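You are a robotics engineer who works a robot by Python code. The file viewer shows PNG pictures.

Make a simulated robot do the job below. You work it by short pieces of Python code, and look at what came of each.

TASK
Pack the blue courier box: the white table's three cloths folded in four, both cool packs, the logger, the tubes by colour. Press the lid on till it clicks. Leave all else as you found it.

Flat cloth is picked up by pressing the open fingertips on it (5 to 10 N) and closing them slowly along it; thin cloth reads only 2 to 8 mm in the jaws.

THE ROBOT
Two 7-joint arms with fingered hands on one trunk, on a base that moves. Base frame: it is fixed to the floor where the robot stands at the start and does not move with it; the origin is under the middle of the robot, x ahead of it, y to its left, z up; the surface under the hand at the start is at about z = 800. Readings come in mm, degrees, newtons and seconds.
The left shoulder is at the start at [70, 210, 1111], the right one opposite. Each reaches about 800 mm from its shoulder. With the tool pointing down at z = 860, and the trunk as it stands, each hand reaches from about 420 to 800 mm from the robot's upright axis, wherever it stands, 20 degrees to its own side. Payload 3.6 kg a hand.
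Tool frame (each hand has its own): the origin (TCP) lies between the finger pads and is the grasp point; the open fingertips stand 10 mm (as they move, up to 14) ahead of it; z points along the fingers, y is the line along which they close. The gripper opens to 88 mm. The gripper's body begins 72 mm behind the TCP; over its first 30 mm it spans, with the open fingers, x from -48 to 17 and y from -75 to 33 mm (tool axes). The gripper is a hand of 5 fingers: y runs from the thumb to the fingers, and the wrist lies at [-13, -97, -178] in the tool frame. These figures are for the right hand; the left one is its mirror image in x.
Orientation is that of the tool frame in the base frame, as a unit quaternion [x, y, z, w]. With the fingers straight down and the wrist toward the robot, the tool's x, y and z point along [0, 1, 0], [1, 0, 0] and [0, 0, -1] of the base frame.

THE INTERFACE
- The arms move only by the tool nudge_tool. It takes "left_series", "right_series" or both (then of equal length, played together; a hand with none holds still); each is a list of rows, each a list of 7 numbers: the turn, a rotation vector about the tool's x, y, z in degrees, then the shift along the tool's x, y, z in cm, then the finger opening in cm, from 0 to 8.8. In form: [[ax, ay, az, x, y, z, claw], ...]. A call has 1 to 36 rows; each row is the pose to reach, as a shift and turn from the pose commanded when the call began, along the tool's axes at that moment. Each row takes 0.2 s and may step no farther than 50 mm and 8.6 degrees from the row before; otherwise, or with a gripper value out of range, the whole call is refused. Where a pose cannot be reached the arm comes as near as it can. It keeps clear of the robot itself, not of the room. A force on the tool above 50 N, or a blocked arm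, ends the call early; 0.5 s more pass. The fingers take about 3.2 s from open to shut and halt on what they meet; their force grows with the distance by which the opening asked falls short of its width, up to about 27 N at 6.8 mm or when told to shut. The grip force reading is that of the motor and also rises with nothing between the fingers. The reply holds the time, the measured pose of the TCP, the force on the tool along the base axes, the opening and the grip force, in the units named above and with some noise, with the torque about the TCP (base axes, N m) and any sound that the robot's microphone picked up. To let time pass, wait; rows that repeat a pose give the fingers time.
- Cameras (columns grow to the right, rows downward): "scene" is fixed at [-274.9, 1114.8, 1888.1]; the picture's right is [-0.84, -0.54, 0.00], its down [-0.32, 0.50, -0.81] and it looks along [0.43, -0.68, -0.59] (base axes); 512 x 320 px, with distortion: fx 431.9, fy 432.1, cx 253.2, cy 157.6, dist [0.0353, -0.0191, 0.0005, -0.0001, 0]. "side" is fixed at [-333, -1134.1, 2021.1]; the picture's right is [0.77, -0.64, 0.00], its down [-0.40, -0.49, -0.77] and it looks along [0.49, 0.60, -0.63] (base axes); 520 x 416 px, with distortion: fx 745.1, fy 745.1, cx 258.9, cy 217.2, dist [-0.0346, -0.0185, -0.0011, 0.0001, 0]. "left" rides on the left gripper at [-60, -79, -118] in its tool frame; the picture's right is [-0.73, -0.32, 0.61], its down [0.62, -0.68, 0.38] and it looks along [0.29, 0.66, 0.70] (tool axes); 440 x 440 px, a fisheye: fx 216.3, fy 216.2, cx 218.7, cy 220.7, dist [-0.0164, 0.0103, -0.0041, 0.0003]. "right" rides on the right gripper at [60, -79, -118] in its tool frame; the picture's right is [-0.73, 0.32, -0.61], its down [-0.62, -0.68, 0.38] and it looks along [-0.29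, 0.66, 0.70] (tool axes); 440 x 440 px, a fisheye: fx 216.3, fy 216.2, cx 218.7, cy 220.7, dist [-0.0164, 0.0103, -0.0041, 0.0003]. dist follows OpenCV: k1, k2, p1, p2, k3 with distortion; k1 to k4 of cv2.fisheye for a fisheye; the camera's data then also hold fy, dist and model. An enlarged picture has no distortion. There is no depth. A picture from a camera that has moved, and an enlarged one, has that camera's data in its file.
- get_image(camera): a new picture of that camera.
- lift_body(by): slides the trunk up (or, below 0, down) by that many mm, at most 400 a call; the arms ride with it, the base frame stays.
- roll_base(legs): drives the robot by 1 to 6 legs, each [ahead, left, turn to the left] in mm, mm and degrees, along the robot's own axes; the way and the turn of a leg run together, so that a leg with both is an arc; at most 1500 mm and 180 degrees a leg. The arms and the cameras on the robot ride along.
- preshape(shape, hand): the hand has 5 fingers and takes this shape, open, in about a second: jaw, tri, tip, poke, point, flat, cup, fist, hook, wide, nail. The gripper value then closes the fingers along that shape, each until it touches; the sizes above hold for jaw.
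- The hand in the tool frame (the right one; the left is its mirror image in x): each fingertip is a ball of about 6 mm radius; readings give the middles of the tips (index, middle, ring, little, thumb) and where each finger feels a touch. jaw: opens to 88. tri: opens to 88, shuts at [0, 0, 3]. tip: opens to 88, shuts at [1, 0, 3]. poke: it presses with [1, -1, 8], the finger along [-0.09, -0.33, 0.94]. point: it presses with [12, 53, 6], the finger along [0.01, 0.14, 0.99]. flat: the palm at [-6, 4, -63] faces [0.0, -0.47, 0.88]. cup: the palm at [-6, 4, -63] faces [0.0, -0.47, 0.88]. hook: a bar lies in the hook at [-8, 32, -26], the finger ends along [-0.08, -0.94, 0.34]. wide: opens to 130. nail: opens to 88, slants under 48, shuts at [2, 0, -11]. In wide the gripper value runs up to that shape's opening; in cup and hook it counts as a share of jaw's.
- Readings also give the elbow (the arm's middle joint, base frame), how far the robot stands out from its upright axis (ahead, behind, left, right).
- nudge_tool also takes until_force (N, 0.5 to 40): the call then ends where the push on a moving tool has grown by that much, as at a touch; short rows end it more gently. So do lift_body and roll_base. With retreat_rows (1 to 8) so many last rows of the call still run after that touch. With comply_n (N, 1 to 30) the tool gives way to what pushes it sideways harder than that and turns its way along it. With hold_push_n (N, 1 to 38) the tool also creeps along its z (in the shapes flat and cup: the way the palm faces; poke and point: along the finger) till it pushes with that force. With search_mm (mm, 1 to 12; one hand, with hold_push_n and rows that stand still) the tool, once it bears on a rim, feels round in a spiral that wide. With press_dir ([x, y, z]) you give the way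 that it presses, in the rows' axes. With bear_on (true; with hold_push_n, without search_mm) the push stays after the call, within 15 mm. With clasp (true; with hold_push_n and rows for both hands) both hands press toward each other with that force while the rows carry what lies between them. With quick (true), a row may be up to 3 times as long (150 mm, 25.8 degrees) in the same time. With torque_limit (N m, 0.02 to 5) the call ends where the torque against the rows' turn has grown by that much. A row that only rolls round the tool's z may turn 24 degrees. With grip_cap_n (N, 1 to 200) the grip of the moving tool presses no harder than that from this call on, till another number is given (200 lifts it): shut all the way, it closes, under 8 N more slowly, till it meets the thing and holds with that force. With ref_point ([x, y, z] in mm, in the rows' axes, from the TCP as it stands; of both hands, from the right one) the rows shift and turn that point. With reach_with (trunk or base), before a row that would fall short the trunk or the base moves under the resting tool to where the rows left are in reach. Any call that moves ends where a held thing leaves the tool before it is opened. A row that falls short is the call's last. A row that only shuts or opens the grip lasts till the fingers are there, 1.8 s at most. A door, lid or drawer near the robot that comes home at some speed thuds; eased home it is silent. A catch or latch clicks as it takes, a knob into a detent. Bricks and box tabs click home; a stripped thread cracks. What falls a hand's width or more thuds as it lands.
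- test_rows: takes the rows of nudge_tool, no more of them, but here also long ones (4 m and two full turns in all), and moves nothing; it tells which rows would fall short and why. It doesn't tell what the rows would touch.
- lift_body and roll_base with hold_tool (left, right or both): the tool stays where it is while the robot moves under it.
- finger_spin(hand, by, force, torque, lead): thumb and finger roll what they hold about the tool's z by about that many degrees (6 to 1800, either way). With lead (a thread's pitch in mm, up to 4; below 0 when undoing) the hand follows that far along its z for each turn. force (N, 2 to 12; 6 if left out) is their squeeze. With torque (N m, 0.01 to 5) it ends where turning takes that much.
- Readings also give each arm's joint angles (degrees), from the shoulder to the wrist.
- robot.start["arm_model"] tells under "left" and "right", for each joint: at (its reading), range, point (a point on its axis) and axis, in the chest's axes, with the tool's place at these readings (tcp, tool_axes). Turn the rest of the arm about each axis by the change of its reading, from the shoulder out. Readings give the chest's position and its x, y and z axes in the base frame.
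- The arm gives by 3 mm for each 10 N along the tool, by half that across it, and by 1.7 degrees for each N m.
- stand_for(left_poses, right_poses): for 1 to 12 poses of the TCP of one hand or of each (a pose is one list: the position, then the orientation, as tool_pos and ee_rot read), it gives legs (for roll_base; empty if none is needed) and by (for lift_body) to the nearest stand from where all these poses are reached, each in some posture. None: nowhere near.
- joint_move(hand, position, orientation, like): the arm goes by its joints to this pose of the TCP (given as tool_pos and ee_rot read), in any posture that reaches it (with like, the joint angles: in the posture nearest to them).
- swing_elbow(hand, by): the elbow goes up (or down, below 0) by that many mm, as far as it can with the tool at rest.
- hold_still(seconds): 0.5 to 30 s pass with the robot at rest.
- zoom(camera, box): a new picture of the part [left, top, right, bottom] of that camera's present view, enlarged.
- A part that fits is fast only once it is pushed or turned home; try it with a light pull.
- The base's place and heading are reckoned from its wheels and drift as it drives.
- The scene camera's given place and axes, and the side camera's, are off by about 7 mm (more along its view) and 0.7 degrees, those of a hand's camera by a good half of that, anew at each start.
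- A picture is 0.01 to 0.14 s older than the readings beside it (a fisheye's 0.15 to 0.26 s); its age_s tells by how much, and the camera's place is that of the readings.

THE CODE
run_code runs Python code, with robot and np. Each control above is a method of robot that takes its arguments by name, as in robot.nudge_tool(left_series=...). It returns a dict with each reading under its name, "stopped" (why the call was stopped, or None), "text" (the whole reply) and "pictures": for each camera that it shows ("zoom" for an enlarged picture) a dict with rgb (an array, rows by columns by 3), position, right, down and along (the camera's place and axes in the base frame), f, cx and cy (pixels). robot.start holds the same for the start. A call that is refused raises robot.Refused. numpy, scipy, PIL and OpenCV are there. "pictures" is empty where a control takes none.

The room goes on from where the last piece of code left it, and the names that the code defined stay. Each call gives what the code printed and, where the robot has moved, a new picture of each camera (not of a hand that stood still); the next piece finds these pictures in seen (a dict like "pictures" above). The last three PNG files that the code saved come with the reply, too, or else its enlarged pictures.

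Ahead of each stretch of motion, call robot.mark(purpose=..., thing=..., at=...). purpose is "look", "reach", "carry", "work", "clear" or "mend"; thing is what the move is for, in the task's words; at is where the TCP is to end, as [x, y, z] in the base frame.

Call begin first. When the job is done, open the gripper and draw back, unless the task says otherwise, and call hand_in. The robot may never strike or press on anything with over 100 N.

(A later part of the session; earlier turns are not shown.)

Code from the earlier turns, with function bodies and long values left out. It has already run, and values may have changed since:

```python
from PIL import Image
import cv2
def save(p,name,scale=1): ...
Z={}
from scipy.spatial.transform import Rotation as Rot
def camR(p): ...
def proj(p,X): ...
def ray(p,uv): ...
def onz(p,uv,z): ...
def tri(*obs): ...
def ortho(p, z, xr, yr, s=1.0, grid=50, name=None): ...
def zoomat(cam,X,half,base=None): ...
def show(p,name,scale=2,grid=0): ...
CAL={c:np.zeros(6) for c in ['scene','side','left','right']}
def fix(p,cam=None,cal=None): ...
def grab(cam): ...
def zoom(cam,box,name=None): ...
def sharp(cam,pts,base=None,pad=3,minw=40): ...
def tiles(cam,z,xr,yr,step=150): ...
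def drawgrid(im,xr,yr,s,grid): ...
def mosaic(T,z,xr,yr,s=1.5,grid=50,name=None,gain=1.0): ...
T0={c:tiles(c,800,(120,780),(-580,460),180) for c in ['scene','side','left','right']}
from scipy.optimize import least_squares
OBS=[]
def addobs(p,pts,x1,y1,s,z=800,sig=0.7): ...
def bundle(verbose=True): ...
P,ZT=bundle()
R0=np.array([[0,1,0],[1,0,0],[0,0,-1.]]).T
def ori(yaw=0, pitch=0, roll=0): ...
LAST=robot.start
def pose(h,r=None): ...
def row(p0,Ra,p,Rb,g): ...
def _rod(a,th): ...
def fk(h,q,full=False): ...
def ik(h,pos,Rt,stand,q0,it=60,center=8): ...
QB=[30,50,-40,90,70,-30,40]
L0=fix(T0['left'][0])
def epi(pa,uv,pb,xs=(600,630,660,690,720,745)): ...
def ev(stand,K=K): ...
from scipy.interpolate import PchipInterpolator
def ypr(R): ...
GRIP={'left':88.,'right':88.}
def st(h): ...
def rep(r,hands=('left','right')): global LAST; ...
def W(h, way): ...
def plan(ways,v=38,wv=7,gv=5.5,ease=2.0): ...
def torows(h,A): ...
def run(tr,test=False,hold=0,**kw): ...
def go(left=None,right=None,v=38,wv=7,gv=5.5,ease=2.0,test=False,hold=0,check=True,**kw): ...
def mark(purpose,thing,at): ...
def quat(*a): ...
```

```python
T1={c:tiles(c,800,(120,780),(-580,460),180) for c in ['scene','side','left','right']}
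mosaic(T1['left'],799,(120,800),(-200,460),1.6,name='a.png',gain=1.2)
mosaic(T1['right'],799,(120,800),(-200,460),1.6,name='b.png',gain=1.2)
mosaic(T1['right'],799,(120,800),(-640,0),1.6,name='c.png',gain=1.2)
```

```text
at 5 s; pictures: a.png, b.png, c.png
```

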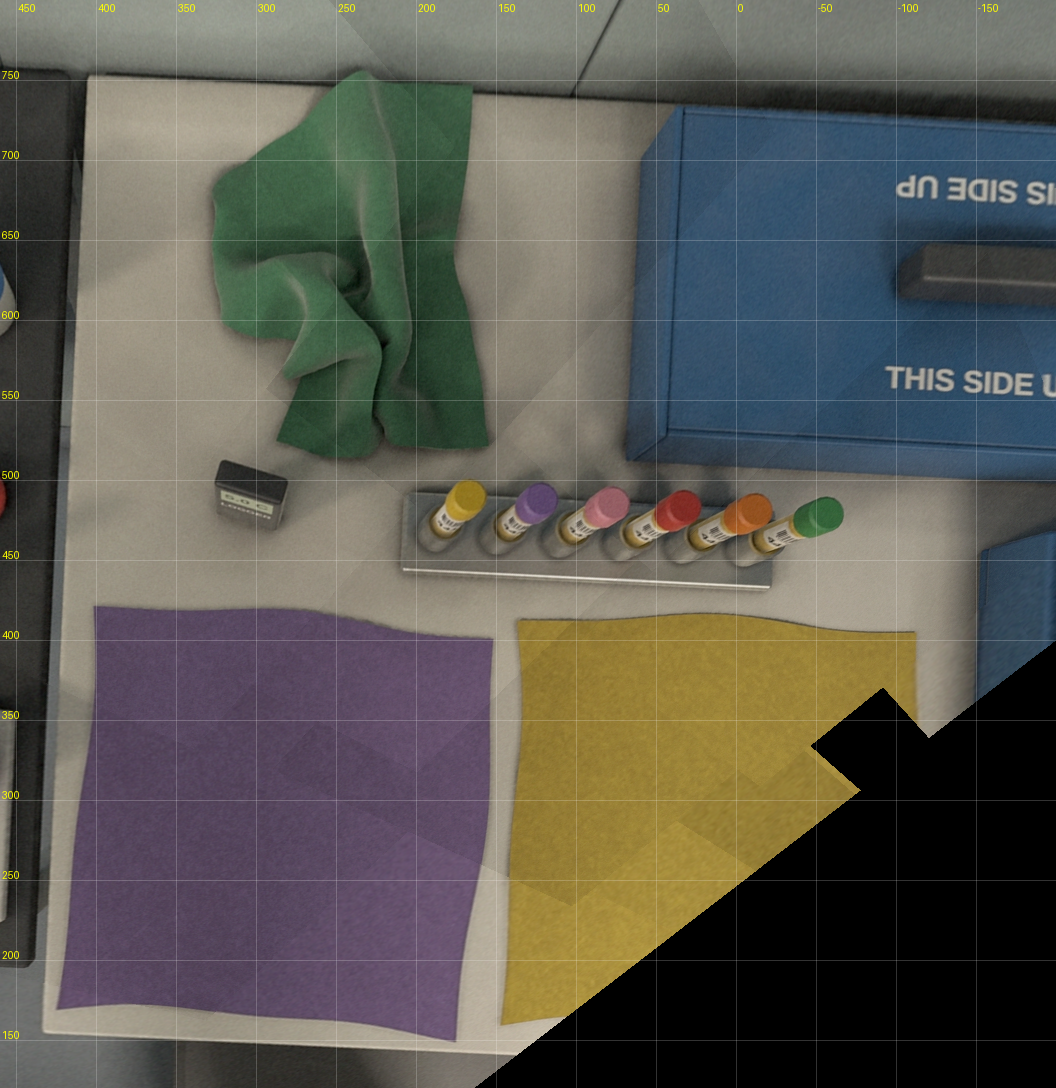

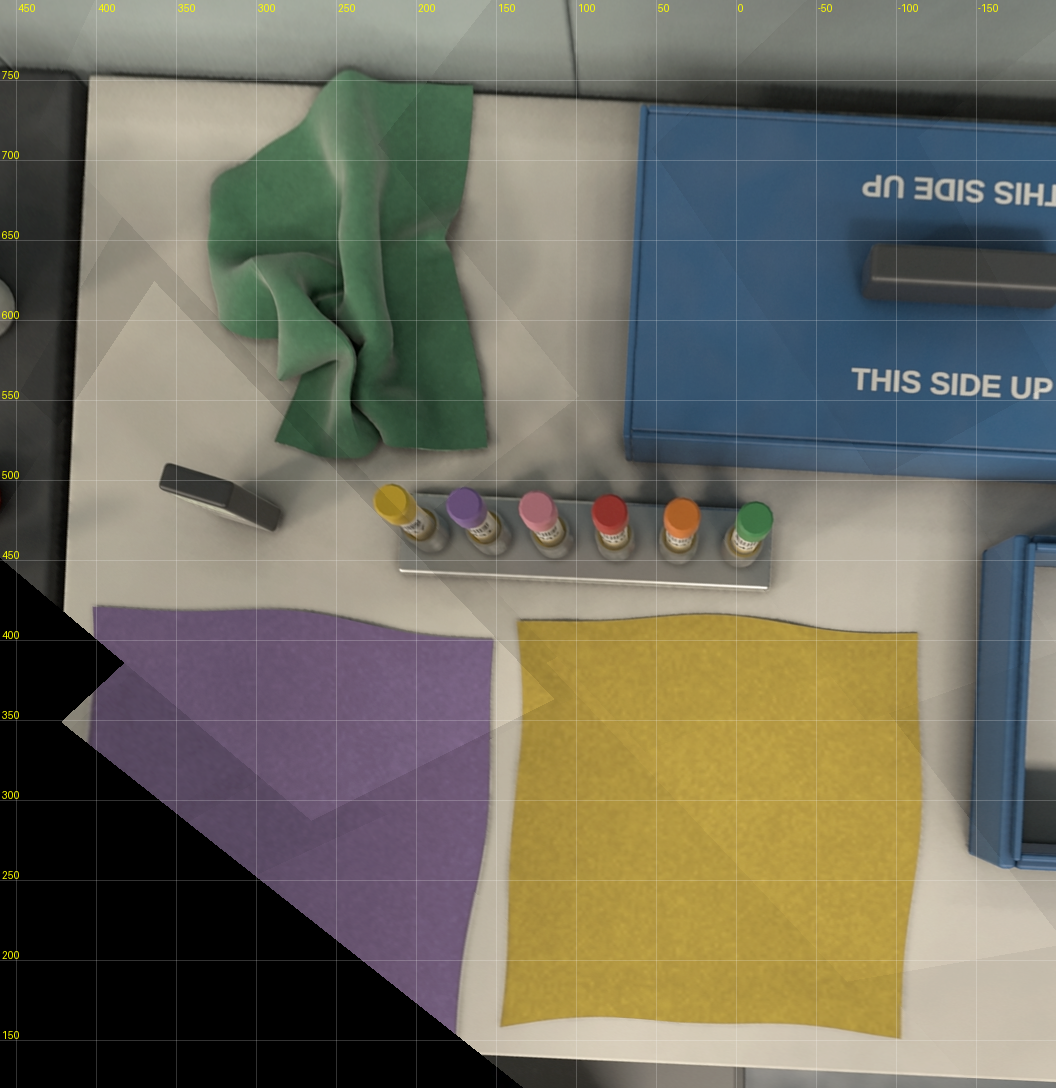

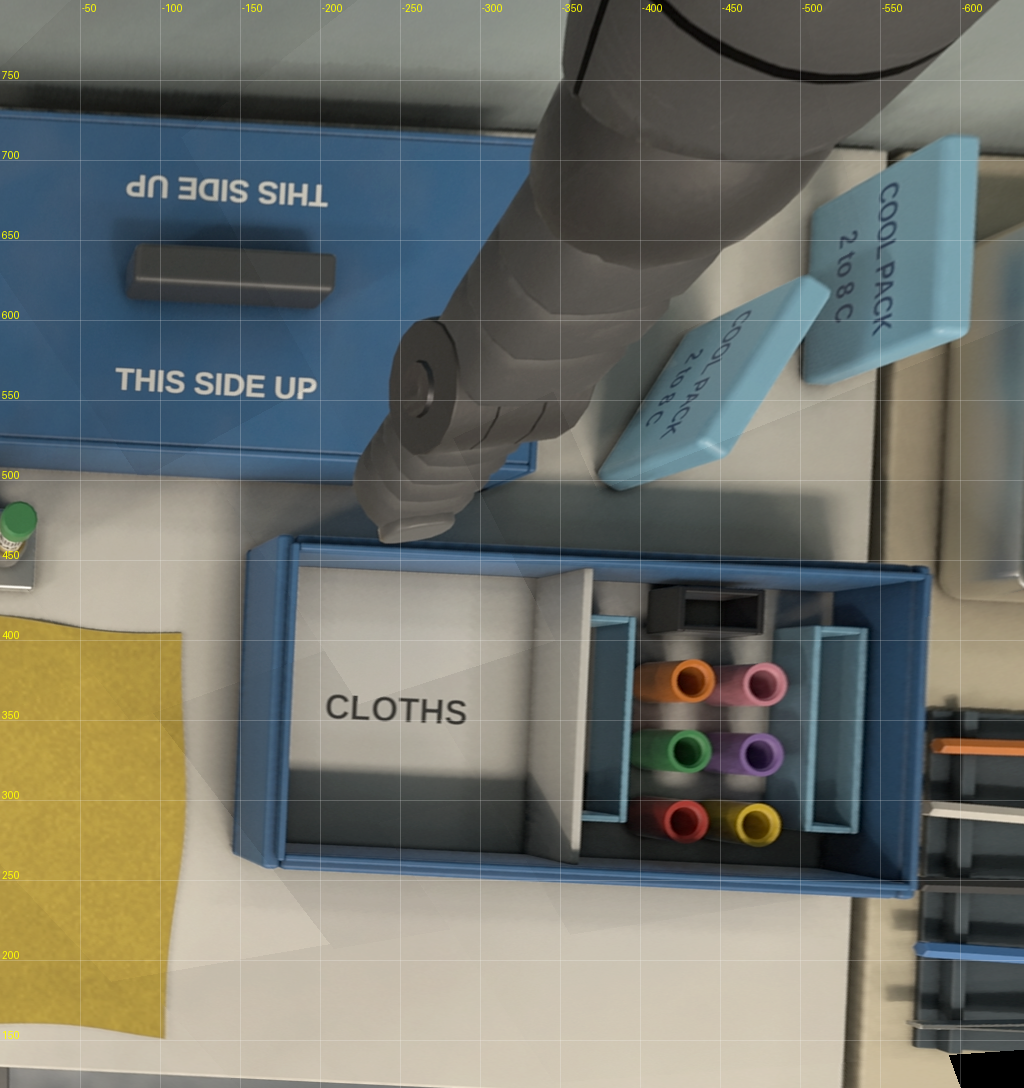

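```python
mosaic(T1['side'],799,(120,800),(-200,460),1.6,name='a.png',gain=1.2)
mosaic(T1['scene'],799,(120,800),(-400,260),1.6,name='b.png',gain=1.2)
```

```text
at 5 s; pictures: a.png, b.png
```

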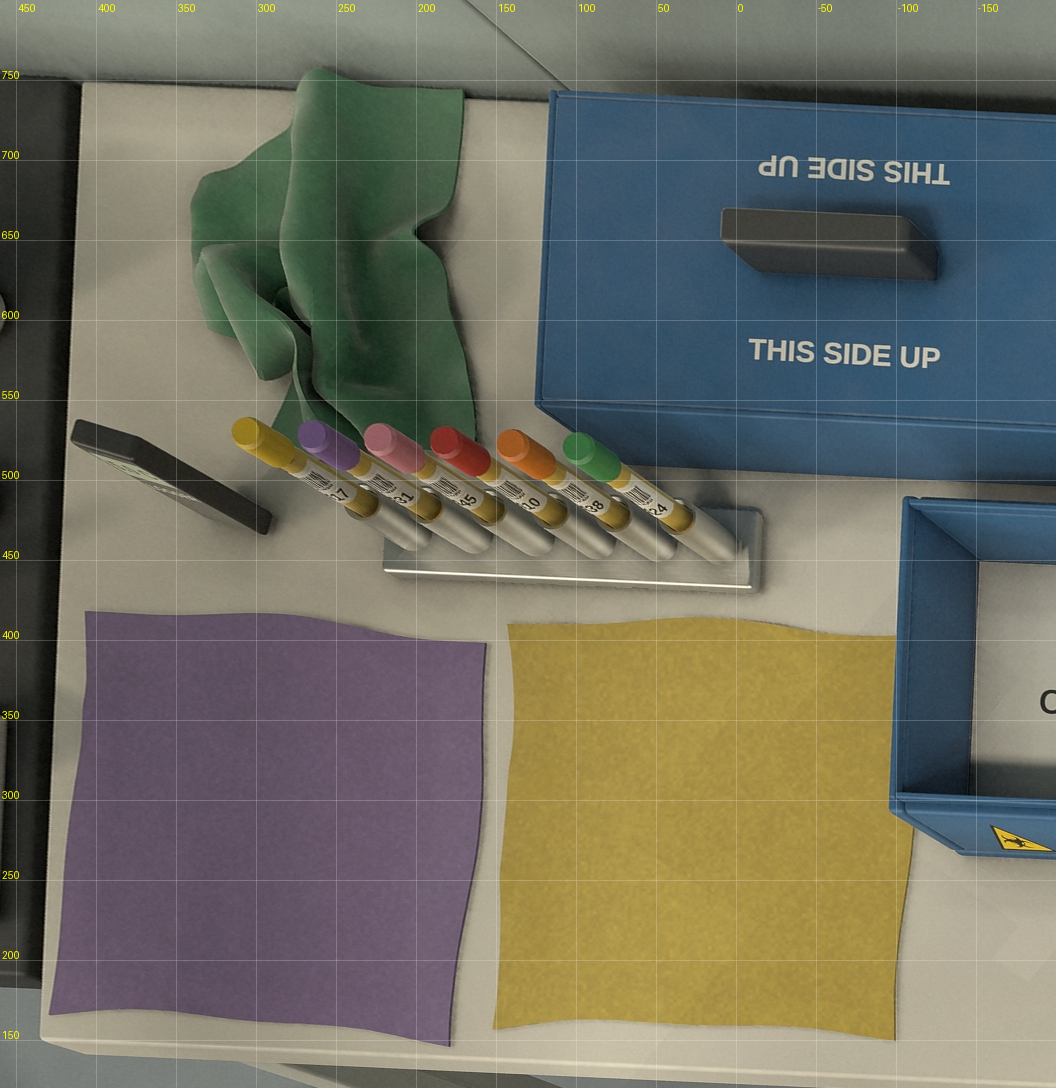

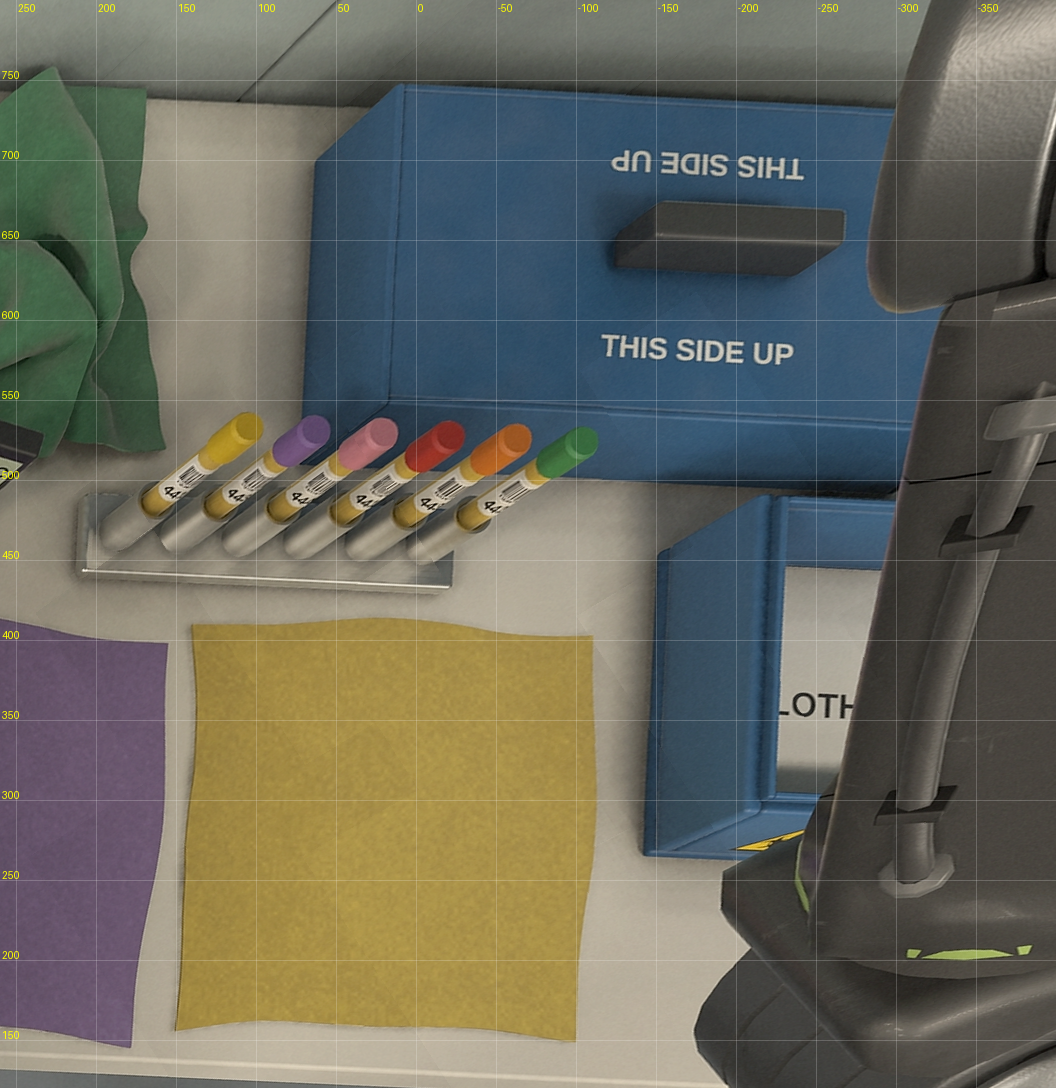

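```python
STAND=1; XF={0:np.zeros(3),1:np.zeros(3)}
for T,k in ((T0,0),(T1,1)):
    for c in T:
        for p in T[c]: p['raw']['stand']=k if c in('left','right') else 0
for o in OBS: o[2]['stand']=0
def fix(p,cam=None,cal=None,xf=None):
    cam=cam or p['cam']; c=(cal or CAL)[cam]
    raw=p.get('raw',p)
    if 'stand' not in raw: raw['stand']=STAND if cam in('left','right') else 0
    R=camR(raw); U,_,Vt=np.linalg.svd(R); R=U@Vt
    R2=cv2.Rodrigues(np.array(c[:3],float))[0].T@R
    pos=np.array(raw['position'],float)+c[3:]@R
    x=(xf or XF)[raw['stand']]; Rz=_rod([0,0,1],np.radians(x[2]))
    q=dict(raw); q['raw']=raw; q['cam']=cam
    q['position']=Rz@pos+np.r_[x[:2],0]; q['right'],q['down'],q['along']=R2@Rz.T
    return q
def addobs(p,pts,x1,y1,s,z=799,sig=0.7):
    p=fix(p)
    for n,(u,v) in pts.items():
        X=np.array([x1-v/s,y1-u/s,z]); d=X-p['position']; L=np.linalg.norm(d)
        OBS.append((n,p['cam'],{k:p['raw'][k] for k in ('position','right','down','along','stand')},camR(p)@d/L,sig/L))
addobs(T1['left'][0],dict(pFL=(94.5,606.5),pFR=(493,639.5),pNL=(57,1009),pNR=(456,1042),yFL=(516,620),yFR=(916,632),yNL=(501,1025),gNR=(488.5,445),gFR=(472,86),gNL=(277,440),tabFL=(89,75),cY=(469,495),cV=(540.5,498.5),cP=(611,501.5),cR=(682,505),cO=(753,508),cG=(824,512),rackL=(403.5,569),rackR=(769,586),lidFL=(678,105)),800,460,1.6)
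addobs(T1['right'][0],dict(pFL=(93.5,606),pFR=(493.5,639),yFL=(518.5,620),yFR=(918,632.5),yNL=(501,1026.5),yNR=(901,1039),gNR=(488,447),gFR=(473,86),gNL=(275.5,441),tabFL=(90,76),cY=(390,499),cV=(463.5,502.5),cP=(536.5,506),cR=(609.5,510),cO=(682.5,513),cG=(755.5,517),rackL=(400.5,570),rackR=(767,587),lidFL=(641,104)),800,460,1.6)
addobs(T1['right'][0],dict(sO=(692,680.5),sP=(765,684),sG=(689,751),sV=(762,754.5),sR=(686,821),sY=(759,825),div=(589,570),tabFR=(887,152)),800,0,1.6)
addobs(T1['side'][0],dict(pFR=(487,643.5),pNL=(49,1014.5),pNR=(451,1047),yFL=(507.5,624.5),yNL=(493,1029),yNR=(895.5,1041),gFR=(464,89.5),cO=(511,442),cG=(577,445),rackR=(751,587),lidFL=(550,90)),800,460,1.6,sig=1.0)
addobs(T1['scene'][0],dict(yFR=(593,636),yNL=(175.5,1031),yNR=(576,1042),pNR=(131,1048),cO=(518,438),cG=(585,441)),800,260,1.6,sig=1.0)
ONTAB=['pFL','pFR','pNL','pNR','yFL','yFR','yNL','yNR','gNR','gFR','tabFL','tabFR']
PTS=dict(P)
def bundle(verbose=True,only=None):
    names=sorted({o[0] for o in OBS}); cams=list(CAL); ks=[k for k in XF if k!=STAND]; n0=25+3*len(ks)
    def unpack(v):
        xf={k:v[25+3*i:28+3*i] for i,k in enumerate(ks)}; xf[STAND]=np.zeros(3)
        return {c:v[6*i:6*i+6]*np.array([1e-3]*3+[1]*3) for i,c in enumerate(cams)}, v[24], xf, v[n0:].reshape(-1,3)
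    groups={}
    for i,o in enumerate(OBS): groups.setdefault((o[1],tuple(o[2]['position']),tuple(o[2]['along'])),[]).append(i)
    idx=np.array([names.index(o[0]) for o in OBS]); D=np.array([o[3] for o in OBS]); SG=np.array([o[4] for o in OBS])
    def res(v):
        cal,zt,xf,P=unpack(v); ro=np.zeros((len(OBS),3)); r=[]
        for g,I in groups.items():
            q=fix(OBS[I[0]][2],g[0],cal,xf); e=(P[idx[I]]-q['position'])@camR(q).T; e/=np.linalg.norm(e,axis=1)[:,None]; ro[I]=np.cross(e,D[I])/SG[I,None]
        for c in cams:
            k=1 if c in('scene','side') else .55
            r+=list(cal[c][:3]/np.radians(.5*k))+list(cal[c][3:]/(6*k))
        for k in ks: r+=list(xf[k]/np.array([15,15,1.]))
        for n in ONTAB:
            if n in names: r.append((P[names.index(n)][2]-zt-(0 if n.startswith('tab') else 1.5))/1.0)
        r.append((zt-ZPRI[0])/ZPRI[1])
        return np.r_[ro.ravel(),r]
    P0=[]
    for n in names:
        if n in PTS and PTS[n][2]>790: P0+=list(PTS[n]); continue
        o=[x for x in OBS if x[0]==n][0]; q=fix(o[2],o[1]); d=o[3]@camR(q); P0+=list(q['position']+d*(840-q['position'][2])/d[2])
    v0=np.r_[np.concatenate([CAL[c]*np.array([1e3]*3+[1]*3) for c in cams]),799,np.concatenate([XF[k] for k in ks]),P0]
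    s=least_squares(res,v0,loss='soft_l1')
    cal,zt,xf,P=unpack(s.x); CAL.update(cal); XF.update(xf); PTS.update(zip(names,P))
    if verbose:
        for c in cams: print(c,np.degrees(cal[c][:3]).round(2).tolist(),cal[c][3:])
        print('table',zt,'cost',s.cost,{k:v.round(2).tolist() for k,v in xf.items()})
        r=s.fun[:3*len(OBS)].reshape(-1,3)
        for n in names:
            if only is None or n.startswith(only): print(n,PTS[n],[(o[1][:2],round(float(np.linalg.norm(e)),1)) for o,e in zip(OBS,r) if o[0]==n])
    return zt
ZPRI=(800,10)
ZT=bundle()
```

```text
scene [-0.76, 0.3, -0.36] [2.  0.7 0.6]
side [-0.0, 0.01, 0.05] [-2.   2.4  1.9]
left [0.22, 0.23, -0.2] [-3.  -3.1 -1.3]
right [0.1, 0.24, -0.26] [-1.4  1.   0.8]
table 798.3800097886963 cost 25.619316144399072 {0: [3.16, -2.58, -0.21], 1: [0.0, 0.0, 0.0]}
cG [457.3  -2.  894.3] [('le', 0.3), ('ri', 1.0), ('le', 1.7), ('ri', 0.5), ('si', 0.8), ('sc', 1.2)]
cO [459.2  36.1 894.7] [('le', 0.6), ('le', 1.6), ('ri', 0.4), ('si', 0.6), ('sc', 0.9)]
cP [462.9 112.1 893.9] [('sc', 0.2), ('le', 0.6), ('si', 0.7), ('le', 0.5), ('ri', 0.5)]
cR [460.9  74.1 893.9] [('sc', 0.5), ('le', 0.7), ('si', 0.3), ('le', 0.9), ('ri', 0.3)]
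cV [464.5 150.2 894.2] [('sc', 0.4), ('le', 0.3), ('si', 0.6), ('le', 0.5), ('ri', 0.8)]
cY [466.3 188.3 894.2] [('sc', 0.7), ('le', 0.6), ('si', 0.5), ('le', 0.7), ('ri', 1.0)]
div [ 437.3 -332.9  848.6] [('sc', 0.3), ('ri', 0.3), ('si', 0.2), ('ri', 0.4)]
gFR [747.  163.9 799.9] [('sc', 0.3), ('le', 0.6), ('ri', 0.5), ('le', 0.7), ('ri', 0.4), ('si', 0.5)]
gNL [524.1 285.9 802.5] [('le', 0.2), ('ri', 0.2)]
gNR [521.3 154.3 800.9] [('sc', 1.1), ('le', 1.1), ('ri', 0.2), ('le', 0.9), ('ri', 0.6)]
lidFL [701.8  58.1 851.1] [('sc', 0.3), ('le', 0.5), ('ri', 0.2), ('le', 0.4), ('ri', 0.4), ('si', 0.5)]
lidFR [ 682.4 -310.3  850.5] [('sc', 0.2), ('ri', 0.2), ('si', 0.1)]
lidNR [ 494.5 -300.9  850.4] [('sc', 1.3), ('ri', 0.9), ('si', 0.5)]
pFL [421.7 400.4 800. ] [('sc', 0.2), ('le', 1.1), ('si', 0.3), ('le', 1.5), ('ri', 0.2)]
pFR [401.4 150.7 799.6] [('sc', 0.3), ('le', 1.2), ('le', 1.1), ('ri', 0.4), ('si', 0.2)]
pNL [169.8 423.  800.1] [('le', 0.1), ('si', 0.3)]
pNR [149.1 173.8 799.6] [('le', 0.3), ('si', 0.2), ('sc', 0.5)]
rackL [443.9 207.8 804.7] [('sc', 0.4), ('le', 0.7), ('si', 0.1), ('le', 0.5), ('ri', 0.6)]
rackR [433.2 -19.5 804.6] [('sc', 0.5), ('le', 0.5), ('ri', 0.6), ('le', 0.4), ('ri', 0.5), ('si', 0.5)]
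sG [ 333.3 -398.6  838.4] [('ri', 0.3), ('si', 0.2), ('ri', 0.3)]
sO [ 374.4 -400.3  838.6] [('sc', 0.8), ('ri', 0.3), ('si', 0.3), ('ri', 0.2)]
sP [ 372.4 -442.3  839.1] [('sc', 1.0), ('ri', 0.4), ('si', 0.3), ('ri', 0.3)]
sR [ 295.6 -373.5  866.8] [('ri', 0.0)]
sV [ 331.2 -440.9  838.4] [('ri', 0.4), ('si', 0.3), ('ri', 0.4)]
sY [ 293.6 -412.4  868.4] [('ri', 0.0)]
tabFL [754.1 404.1 797.9] [('sc', 0.9), ('si', 0.2), ('le', 0.7), ('ri', 0.2)]
tabFR [ 707.6 -556.7  798.2] [('sc', 0.4), ('ri', 0.6), ('si', 0.4), ('ri', 0.4)]
yFL [412.9 136.1 800.1] [('sc', 0.3), ('le', 0.1), ('le', 0.5), ('ri', 1.2), ('si', 0.8)]
yFR [ 405.5 -114.4  799.7] [('ri', 0.9), ('le', 0.2), ('ri', 0.5), ('sc', 0.2)]
yNL [159.8 146.  800.1] [('le', 0.5), ('ri', 0.1), ('si', 0.6), ('sc', 0.7)]
yNR [ 152.  -103.5  799.7] [('ri', 0.2), ('si', 0.3), ('sc', 0.1)]
at 5 s; pictures: none, as the robot has not moved
```

```python
def stand():
    b=LAST['robot x, y, heading']; return (b[0],b[1],b[2],LAST['chest position'][2])
for h,p,yaw in (('right',[370,-85,940],5),('left',[378,107,940],-5)):
    q,e,m,el=ik(h,p,ori(yaw,10),stand(),QB); print(h,q,e,m,el)
    qa=np.array(LAST[h+'_joint angles'])
    for u in np.linspace(0,1,9):
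        t,R,ax,pt=fk(h,qa+(q-qa)*u,True); o=np.array([stand()[0],stand()[1],stand()[3]])
        print('  ',(t+o).round(),R[:,2].round(1),'elbow',(pt[3]+o).round())
```

```text
right [ 17.3  55.1 -46.5 109.7  12.5 -47.1  55.1] 1.4210854715202004e-13 33.87113436876523 [  16.3 -284.4 1162.7]
   [ 427.   -5. 1269.] [ 0. -0. -1.] elbow [ 137. -235. 1482.]
   [ 439. -129. 1270.] [ 0.1 -0.1 -1. ] elbow [  90. -278. 1475.]
   [ 424. -235. 1252.] [ 0.1 -0.2 -1. ] elbow [  44. -312. 1453.]
   [ 395. -311. 1210.] [ 0.1 -0.2 -1. ] elbow [   5. -336. 1416.]
   [ 366. -345. 1148.] [ 0.1 -0.2 -1. ] elbow [ -22. -350. 1367.]
   [ 348. -336. 1077.] [ 0.1 -0.2 -1. ] elbow [ -36. -351. 1311.]
   [ 346. -285. 1011.] [ 0.1 -0.1 -1. ] elbow [ -33. -340. 1255.]
   [ 355. -198.  962.] [ 0.1 -0.  -1. ] elbow [ -15. -317. 1204.]
   [366. -85. 940.] [ 0.2  0.  -1. ] elbow [  16. -284. 1163.]
left [ 25.6   4.  -57.2  90.2 -14.1 -72.5  56. ] 1.9895196601282805e-13 8.463321400103908 [  87.5  372.8 1070.6]
   [ 396.  380. 1312.] [ 0.  0. -1.] elbow [  74.  574. 1535.]
   [ 405.  532. 1296.] [ 0.1  0.  -1. ] elbow [  26.  635. 1483.]
   [ 380.  644. 1227.] [ 0.1  0.  -1. ] elbow [ -13.  672. 1409.]
   [ 348.  691. 1121.] [ 0.  0. -1.] elbow [ -34.  682. 1321.]
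   [ 329.  665. 1006.] [-0.1 -0.  -1. ] elbow [ -35.  663. 1232.]
   [331. 574. 912.] [-0.1 -0.1 -1. ] elbow [ -16.  617. 1154.]
   [350. 437. 864.] [-0.1 -0.1 -1. ] elbow [  16.  548. 1097.]
   [370. 274. 873.] [-0. -0. -1.] elbow [  54.  464. 1069.]
   [374. 107. 940.] [ 0.2 -0.  -1. ] elbow [  88.  373. 1071.]
at 5 s; pictures: none, as the robot has not moved
```

```python
def preview(h,p,o,q0=QB):
    q,e,m,el=ik(h,p,ori(*o),stand(),q0); print(h,q,round(e,1),round(m),el)
    qa=np.array(LAST[h+'_joint angles']); o=np.array([stand()[0],stand()[1],stand()[3]])
    print([(fk(h,qa+(q-qa)*u)[0]+o).round().tolist() for u in np.linspace(0,1,9)])
    return q
ql=preview('left',[370,300,1050],(-15,20))
qr=preview('right',[365,-85,980],(5,10))
```

```text
left [ 28.2  49.1 -51.8 125.8   9.  -60.   54.4] 0.0 18 [  59.   592.7 1157.6]
[[396.0, 380.0, 1312.0], [394.0, 483.0, 1297.0], [378.0, 559.0, 1262.0], [360.0, 599.0, 1209.0], [348.0, 600.0, 1149.0], [348.0, 564.0, 1094.0], [355.0, 497.0, 1055.0], [365.0, 405.0, 1039.0], [366.0, 300.0, 1050.0]]
right [ 21.3  60.1 -48.1 116.4  16.6 -51.5  56.9] 0.0 28 [  20.4 -299.9 1187.8]
[[427.0, -5.0, 1269.0], [435.0, -123.0, 1270.0], [419.0, -223.0, 1254.0], [390.0, -293.0, 1217.0], [363.0, -325.0, 1162.0], [347.0, -316.0, 1099.0], [344.0, -268.0, 1041.0], [352.0, -188.0, 999.0], [361.0, -85.0, 980.0]]
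at 5 s; pictures: none, as the robot has not moved
```

```python
mark('reach','yellow cloth',[365,-85,980])
rep(robot.joint_move(hand='right',position=[365,-85,980],orientation=quat(5,10),like=qr.tolist()),['right'])
mark('reach','yellow cloth',[370,300,1050])
rep(robot.joint_move(hand='left',position=[370,300,1050],orientation=quat(-15,20),like=ql.tolist()),['left'])
```

```text
t 9.1 stopped: None base [-127.5, 165.5, -0.0] chest 1340.6
  right [365.  -85.6 979.7] ypr [ 5.  10.1 -0.1] F [0.1, -0.6, -0.3] w 87.8 gf 0.1 q [20, 59, -46, 117, 16, -52, 56]
t 12.8 stopped: None base [-127.5, 165.5, -0.0] chest 1340.7
  left [ 370.2  300.5 1049.8] ypr [-15.1  20.1  -0. ] F [0.2, 1.1, 0.8] w 87.8 gf 0.1 q [26, 50, -50, 126, 9, -60, 54]
at 13 s; pictures: scene, right, left, side
```

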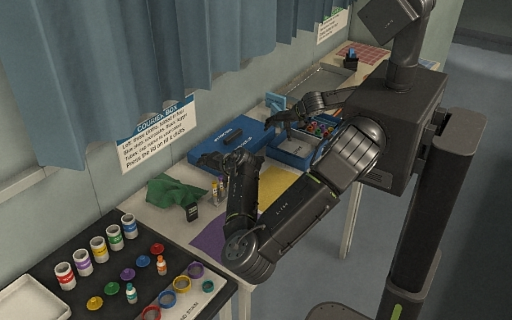

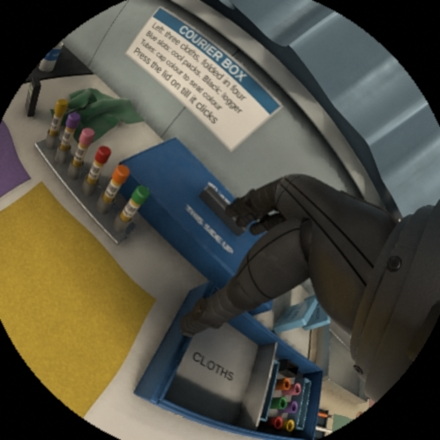

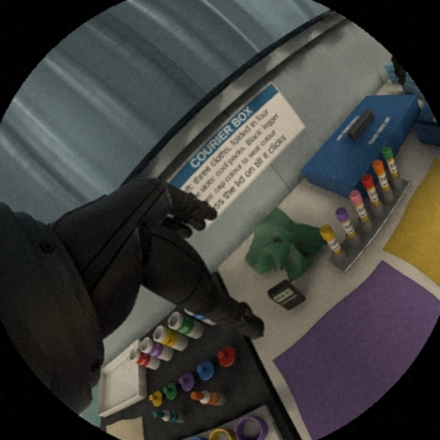

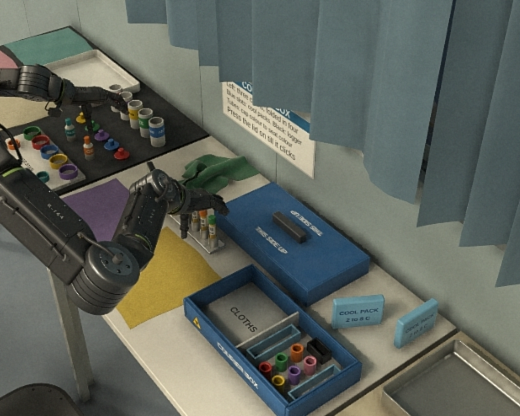

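```python
mark('reach','yellow cloth',[372,-85,822])
go(left=[[365,150,930,-9,8,0,58],[380,107,822,-7,0,0,40]],right=[[367,-85,905,4,6,0,58],[372,-85,822,3,0,0,40]])
print(LAST['left_fingertips'],LAST['right_fingertips'])
```

```text
t 15.6 stopped: None base [-127.5, 165.5, -0.0] chest 1341.2
  left [379.  106.3 822. ] ypr [-6.8 -0.   0. ] F [-0.2, 0.0, 0.8] w 36.1 gf 0.2 q [30, 1, -64, 64, -5, -57, 61]
  right [371.3 -84.9 821.6] ypr [ 2.9 -0.1  0.4] F [-0.1, 0.3, -0.1] w 38.6 gf 0.2 q [20, 42, -53, 86, 16, -41, 49]
  > left joints allow a turn about the tool's z of: [50.0, -30.0]
  > right joints allow a turn about the tool's z of: [60.0, -30.0]
[[-4.8, 24.0, 5.3], [9.4, 24.8, 3.0], [23.4, 25.9, -0.1], [35.3, 28.1, -10.4], [0.1, -24.5, 3.0]] [[4.7, 24.7, 1.9], [-9.4, 24.9, 2.9], [-22.7, 25.9, -0.1], [-35.3, 27.7, -9.3], [0.1, -25.8, 2.1]]
at 16 s; pictures: scene, right, left, side
```

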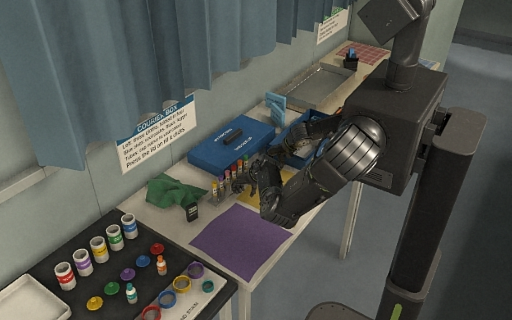

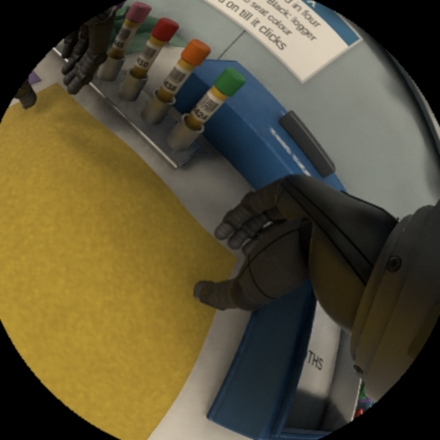

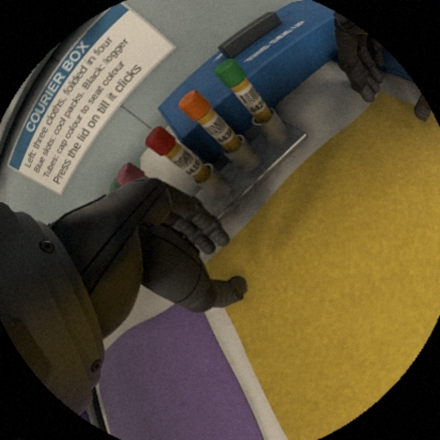

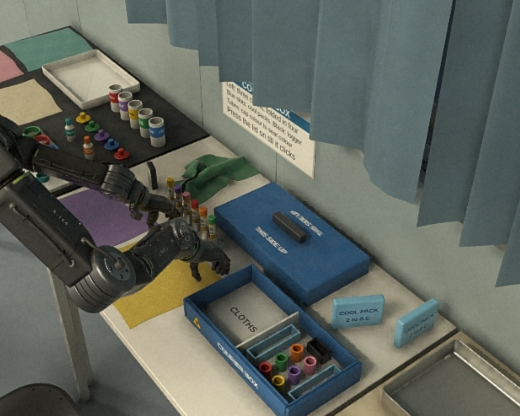

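```python
def pinch(hands,push=7,wait=6,n=12,keep='thumb',g1=0,tail=2,**kw):
    args={}
    for h in hands:
        g0=GRIP[h]; k={'thumb':-.5,'fingers':.5,'mid':0}[keep if isinstance(keep,str) else keep[h]]
        rows=[[0,0,0,0,0,0,g0/10]]*wait
        for i in range(1,n+1):
            g=g0+(g1-g0)*i/n; rows.append([0,0,0,0,k*(g0-g)/10,0,g/10])
        rows+=[rows[-1]]*tail; args[h+'_series']=rows; GRIP[h]=g1
    r=rep(robot.nudge_tool(**args,hold_push_n=push,**kw),hands)
    for h in hands: print(h,r[h+'_fingertips'])
    return r
def toolzoom(h,half=60,c=(0,0,0)):
    base=grab(h); p,R=pose(h); X=p+R@np.array(c,float); u,v=proj(base,X)[0]
    return zoom(h,[max(u-half,0),max(v-half,0),min(u+half,440),min(v+half,440)])
def side_by_side(ps,name,scale=1.3,gain=1.3):
    ims=[Image.fromarray(np.clip(255*(p['rgb']/255.)**(1/gain),0,255).astype(np.uint8)) for p in ps]
    ims=[i.resize((int(i.width*scale),int(i.height*scale)),Image.BICUBIC) for i in ims]
    o=Image.new('RGB',(sum(i.width for i in ims),max(i.height for i in ims))); x=0
    for i in ims: o.paste(i,(x,0)); x+=i.width
    o.save(name)
mark('work','yellow cloth',[352,-86,810])
r=pinch(['left','right'])
print(r['text'])
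side_by_side([toolzoom('left'),toolzoom('right')],'a.png')
```

```text
t 19.1 stopped: stopped in row 15 (right hand): the held thing left the tool; the commanded pose is now the measured one base [-127.5, 165.5, -0.0] chest 1341.0
  left [368.2 106.2 808.2] ypr [-6.9  0.3 -0.1] F [-0.2, 0.2, 0.8] w 10.1 gf 13.6 q [28, 1, -64, 64, -7, -55, 62]
  right [360.  -85.4 808.4] ypr [ 3.  -0.1  0.2] F [0.3, 0.5, 1.6] w 8.6 gf 25.7 q [18, 42, -52, 85, 14, -40, 50]
  > left joints allow a turn about the tool's z of: [50.0, -20.0]
  > right joints allow a turn about the tool's z of: [80.0, -30.0]
  > stopped in row 15 (right hand): the held thing left the tool; the commanded pose is now the measured one
left [[-4.7, 10.0, 1.4], [9.0, 9.8, 1.4], [22.9, 7.9, 0.1], [35.0, 10.3, -9.2], [-1.2, -1.8, -0.5]]
right [[5.4, 7.7, 2.0], [-8.9, 8.8, 1.3], [-22.9, 7.9, -0.4], [-36.3, 10.0, -9.7], [-0.3, 2.2, -2.0]]
time: 19.1
left_tool_pos: [368.2, 106.2, 808.2]
left_ee_rot: [0.748, 0.663, 0.001, 0.003]
left_contact_force: [-0.2, 0.2, 0.8]
left_wrist_torque: [-0.04, -0.01, -0.02]
left_gripper_width: 10.1
left_grip_force: 13.6
left_shape: jaw
left_fingertips: [[-4.7, 10.0, 1.4], [9.0, 9.8, 1.4], [22.9, 7.9, 0.1], [35.0, 10.3, -9.2], [-1.2, -1.8, -0.5]]
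left_joint angles: [28.2, 1.2, -64.0, 63.6, -7.0, -55.0, 62.2]
left_elbow: [100.0, 352.0, 1076.0]
right_tool_pos: [360.0, -85.4, 808.4]
right_ee_rot: [0.688, 0.725, 0.001, -0.002]
right_contact_force: [0.3, 0.5, 1.6]
right_wrist_torque: [0.04, 0.0, 0.0]
right_gripper_width: 8.6
right_grip_force: 25.7
right_shape: jaw
right_fingertips: [[5.4, 7.7, 2.0], [-8.9, 8.8, 1.3], [-22.9, 7.9, -0.4], [-36.3, 10.0, -9.7], [-0.3, 2.2, -2.0]]
right_joint angles: [18.3, 41.7, -52.3, 85.0, 13.5, -39.5, 49.8]
right_elbow: [35.0, -235.0, 1115.0]
left joints allow a turn about the tool's z of: [50.0, -20.0]
right joints allow a turn about the tool's z of: [80.0, -30.0]
trunk travel left (down, up): [-877.0, 63.0]
robot x, y, heading: [-127.5, 165.5, -0.0]
stands out: [540.0, 270.0, 270.0, 480.0]
chest position: [-124.4, 161.3, 1341.0]
chest axes: [[1.0, -0.0046, -0.0019], [0.0046, 1.0, 0.0008], [0.0019, -0.0008, 1.0]]
stopped in row 15 (right hand): the held thing left the tool; the commanded pose is now the measured one
at 19 s; pictures: scene, right, left, side, a.png
```

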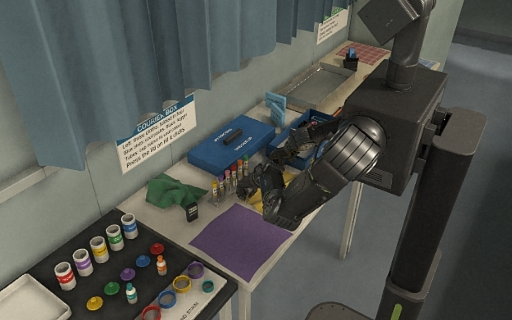

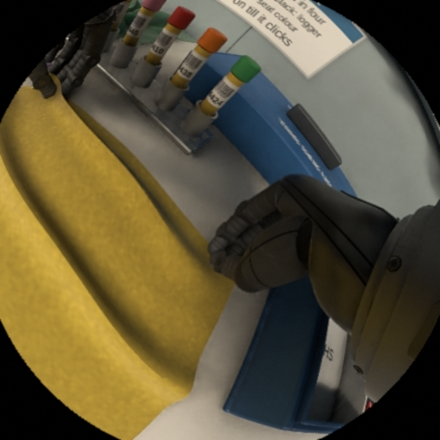

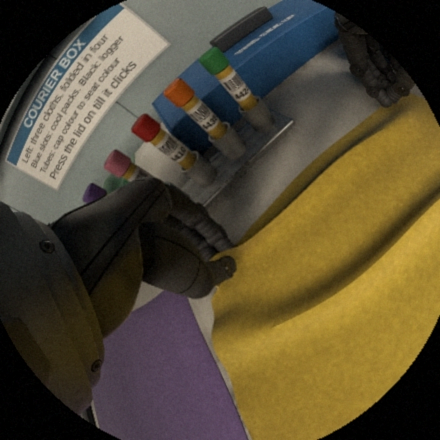

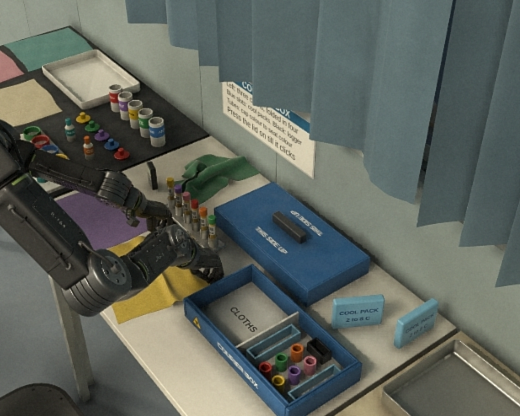

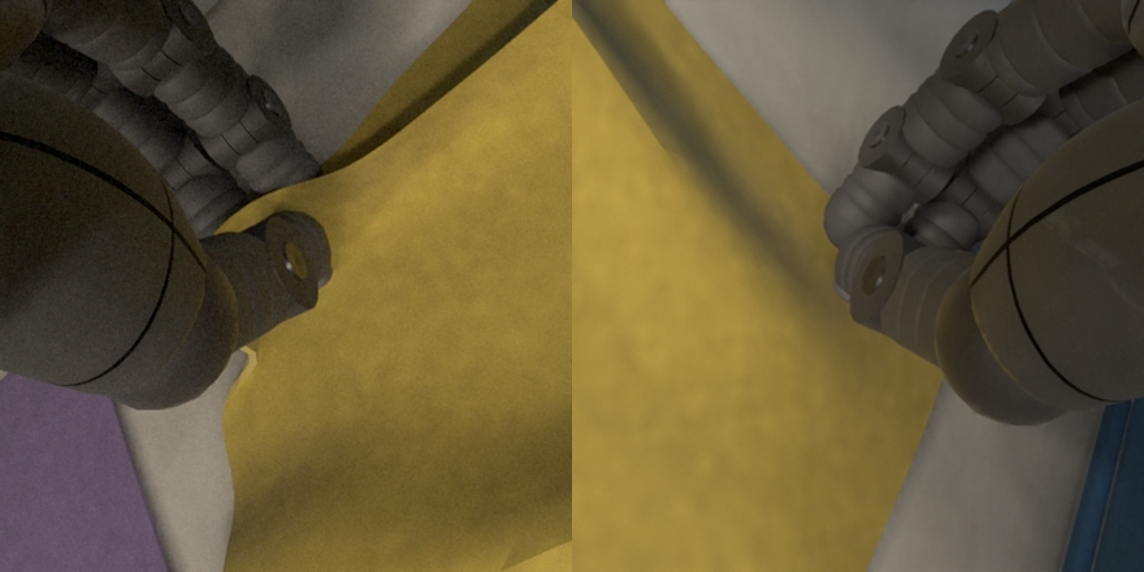

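```python
def look(cam,X,r=50,base=None):
    X=np.array(X,float); base=base or grab(cam)
    c=camR(base); return sharp(cam,[X+r*a*c[0]+r*b*c[1] for a in(-1,1) for b in(-.7,.7)],base,pad=0,minw=20)
side_by_side([look('left',[360,-85,815],55),look('right',[368,106,815],55)],'a.png')
side_by_side([look('side',[330,-60,815],110),look('scene',[330,100,815],110)],'b.png')
T={c:tiles(c,800,(130,450),(-160,170),170) for c in ['left','right']}
a=mosaic(T['left'],800,(130,450),(-160,170),1.7,gain=1.3); b=mosaic(T['right'],800,(130,450),(-160,170),1.7,gain=1.3)
def cat(ims,name):
    o=Image.new('RGB',(sum(i.width for i in ims),max(i.height for i in ims))); x=0
    for i in ims: o.paste(i,(x,0)); x+=i.width
    o.save(name)
cat([a,b],'c.png')
```

```text
at 19 s; pictures: a.png, b.png, c.png
```

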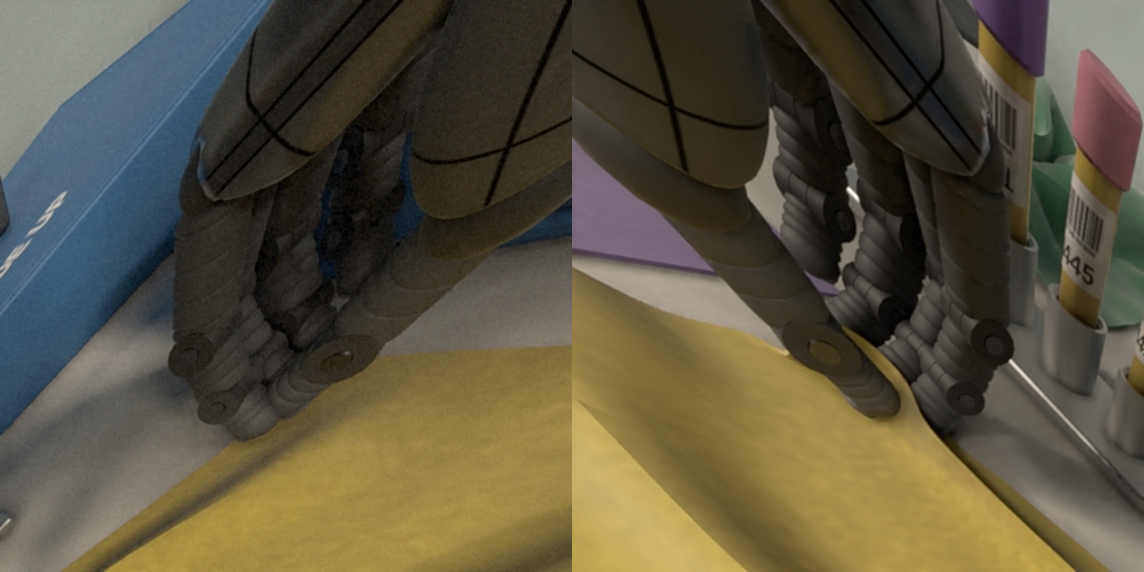

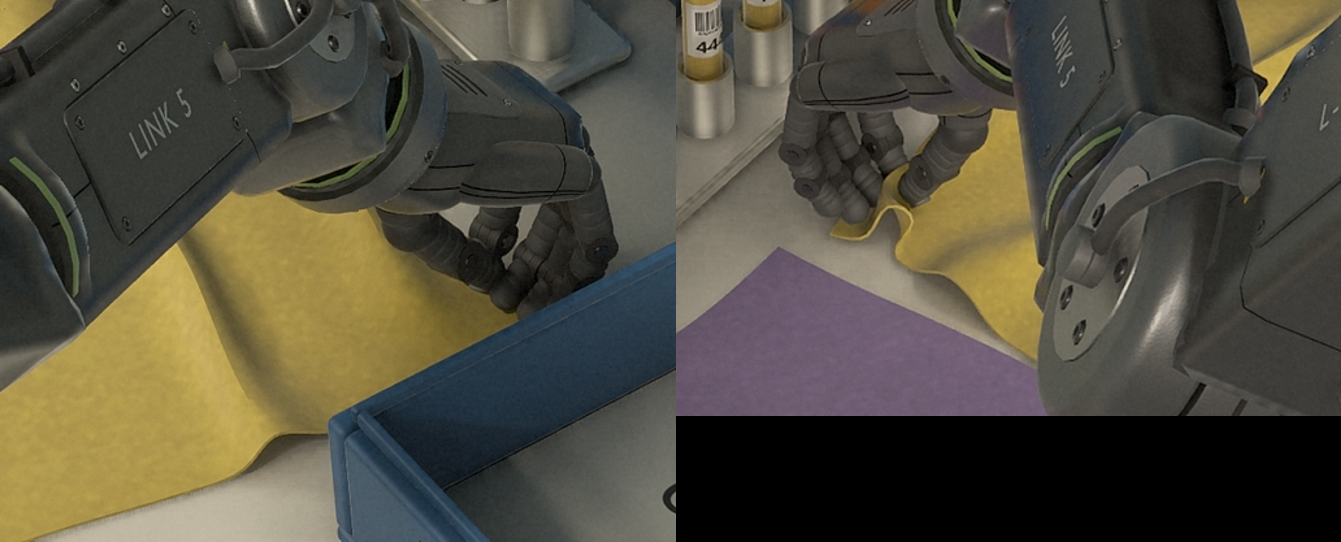

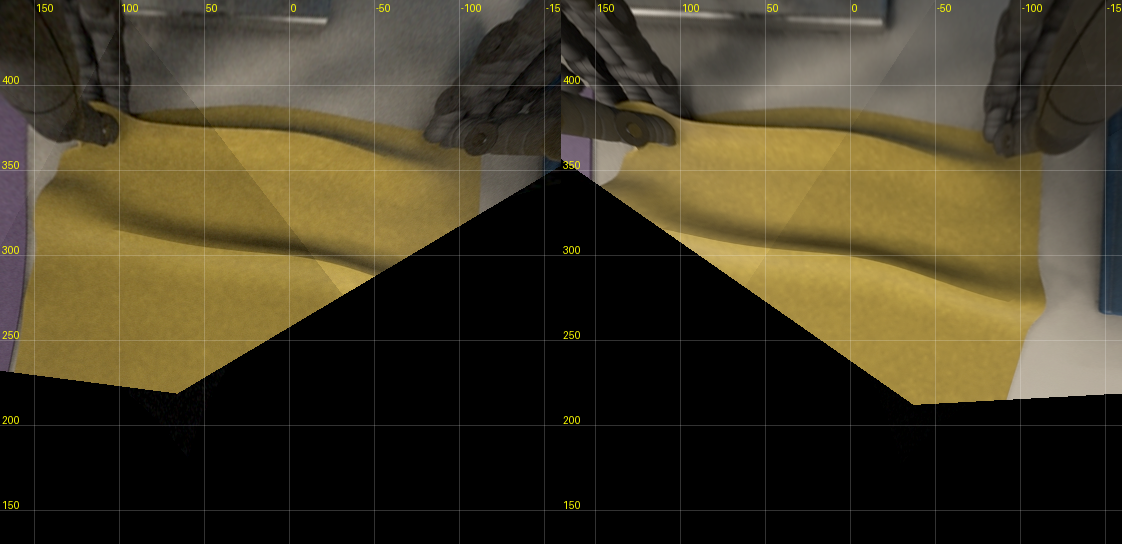

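```python
mark('mend','yellow cloth',[338,-87,810])
GRIP['right']=6
go(right=[[359,-85,816,3,1,0,10],[339,-87,818,3,4,0,48],[338,-87,813,3,4,0,48]],gv=6)
print(LAST['right_fingertips'])
r=rep(robot.nudge_tool(right_series=[[0,0,0,0,0,0,4.8]]*7,hold_push_n=8,bear_on=True),['right']); print(r['right_fingertips'])
side_by_side([look('left',[340,-85,815],65),toolzoom('right')],'a.png')
```

```text
t 22.4 stopped: None base [-127.5, 165.5, -0.0] chest 1341.2
  right [338.6 -86.4 812.2] ypr [ 3.2  3.9 -0.3] F [0.1, -0.6, 0.7] w 47.5 gf 0.1 q [11, 43, -48, 91, 4, -38, 56]
  > right joints allow a turn about the tool's z of: [90.0, -30.0]
[[5.4, 29.9, 2.8], [-8.8, 29.9, 3.3], [-23.2, 29.4, 0.8], [-36.5, 32.3, -10.4], [-0.9, -31.0, 3.3]]
t 23.9 stopped: None base [-127.5, 165.5, -0.0] chest 1341.2
  right [338.9 -86.2 811.2] ypr [ 3.2  3.5 -0.2] F [-0.4, -0.9, 7.4] w 47.9 gf 0.1 q [12, 43, -49, 90, 4, -38, 55]
  > left_mean force: [-0.08, -0.34, 1.42]
  > right_mean force: [0.05, -0.92, 6.62]
  > right joints allow a turn about the tool's z of: [90.0, -30.0]
[[5.4, 29.9, 2.8], [-8.8, 29.9, 3.3], [-23.2, 29.4, 0.8], [-36.5, 32.3, -10.4], [0.0, -31.2, 2.6]]
at 24 s; pictures: scene, right, side, a.png
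```

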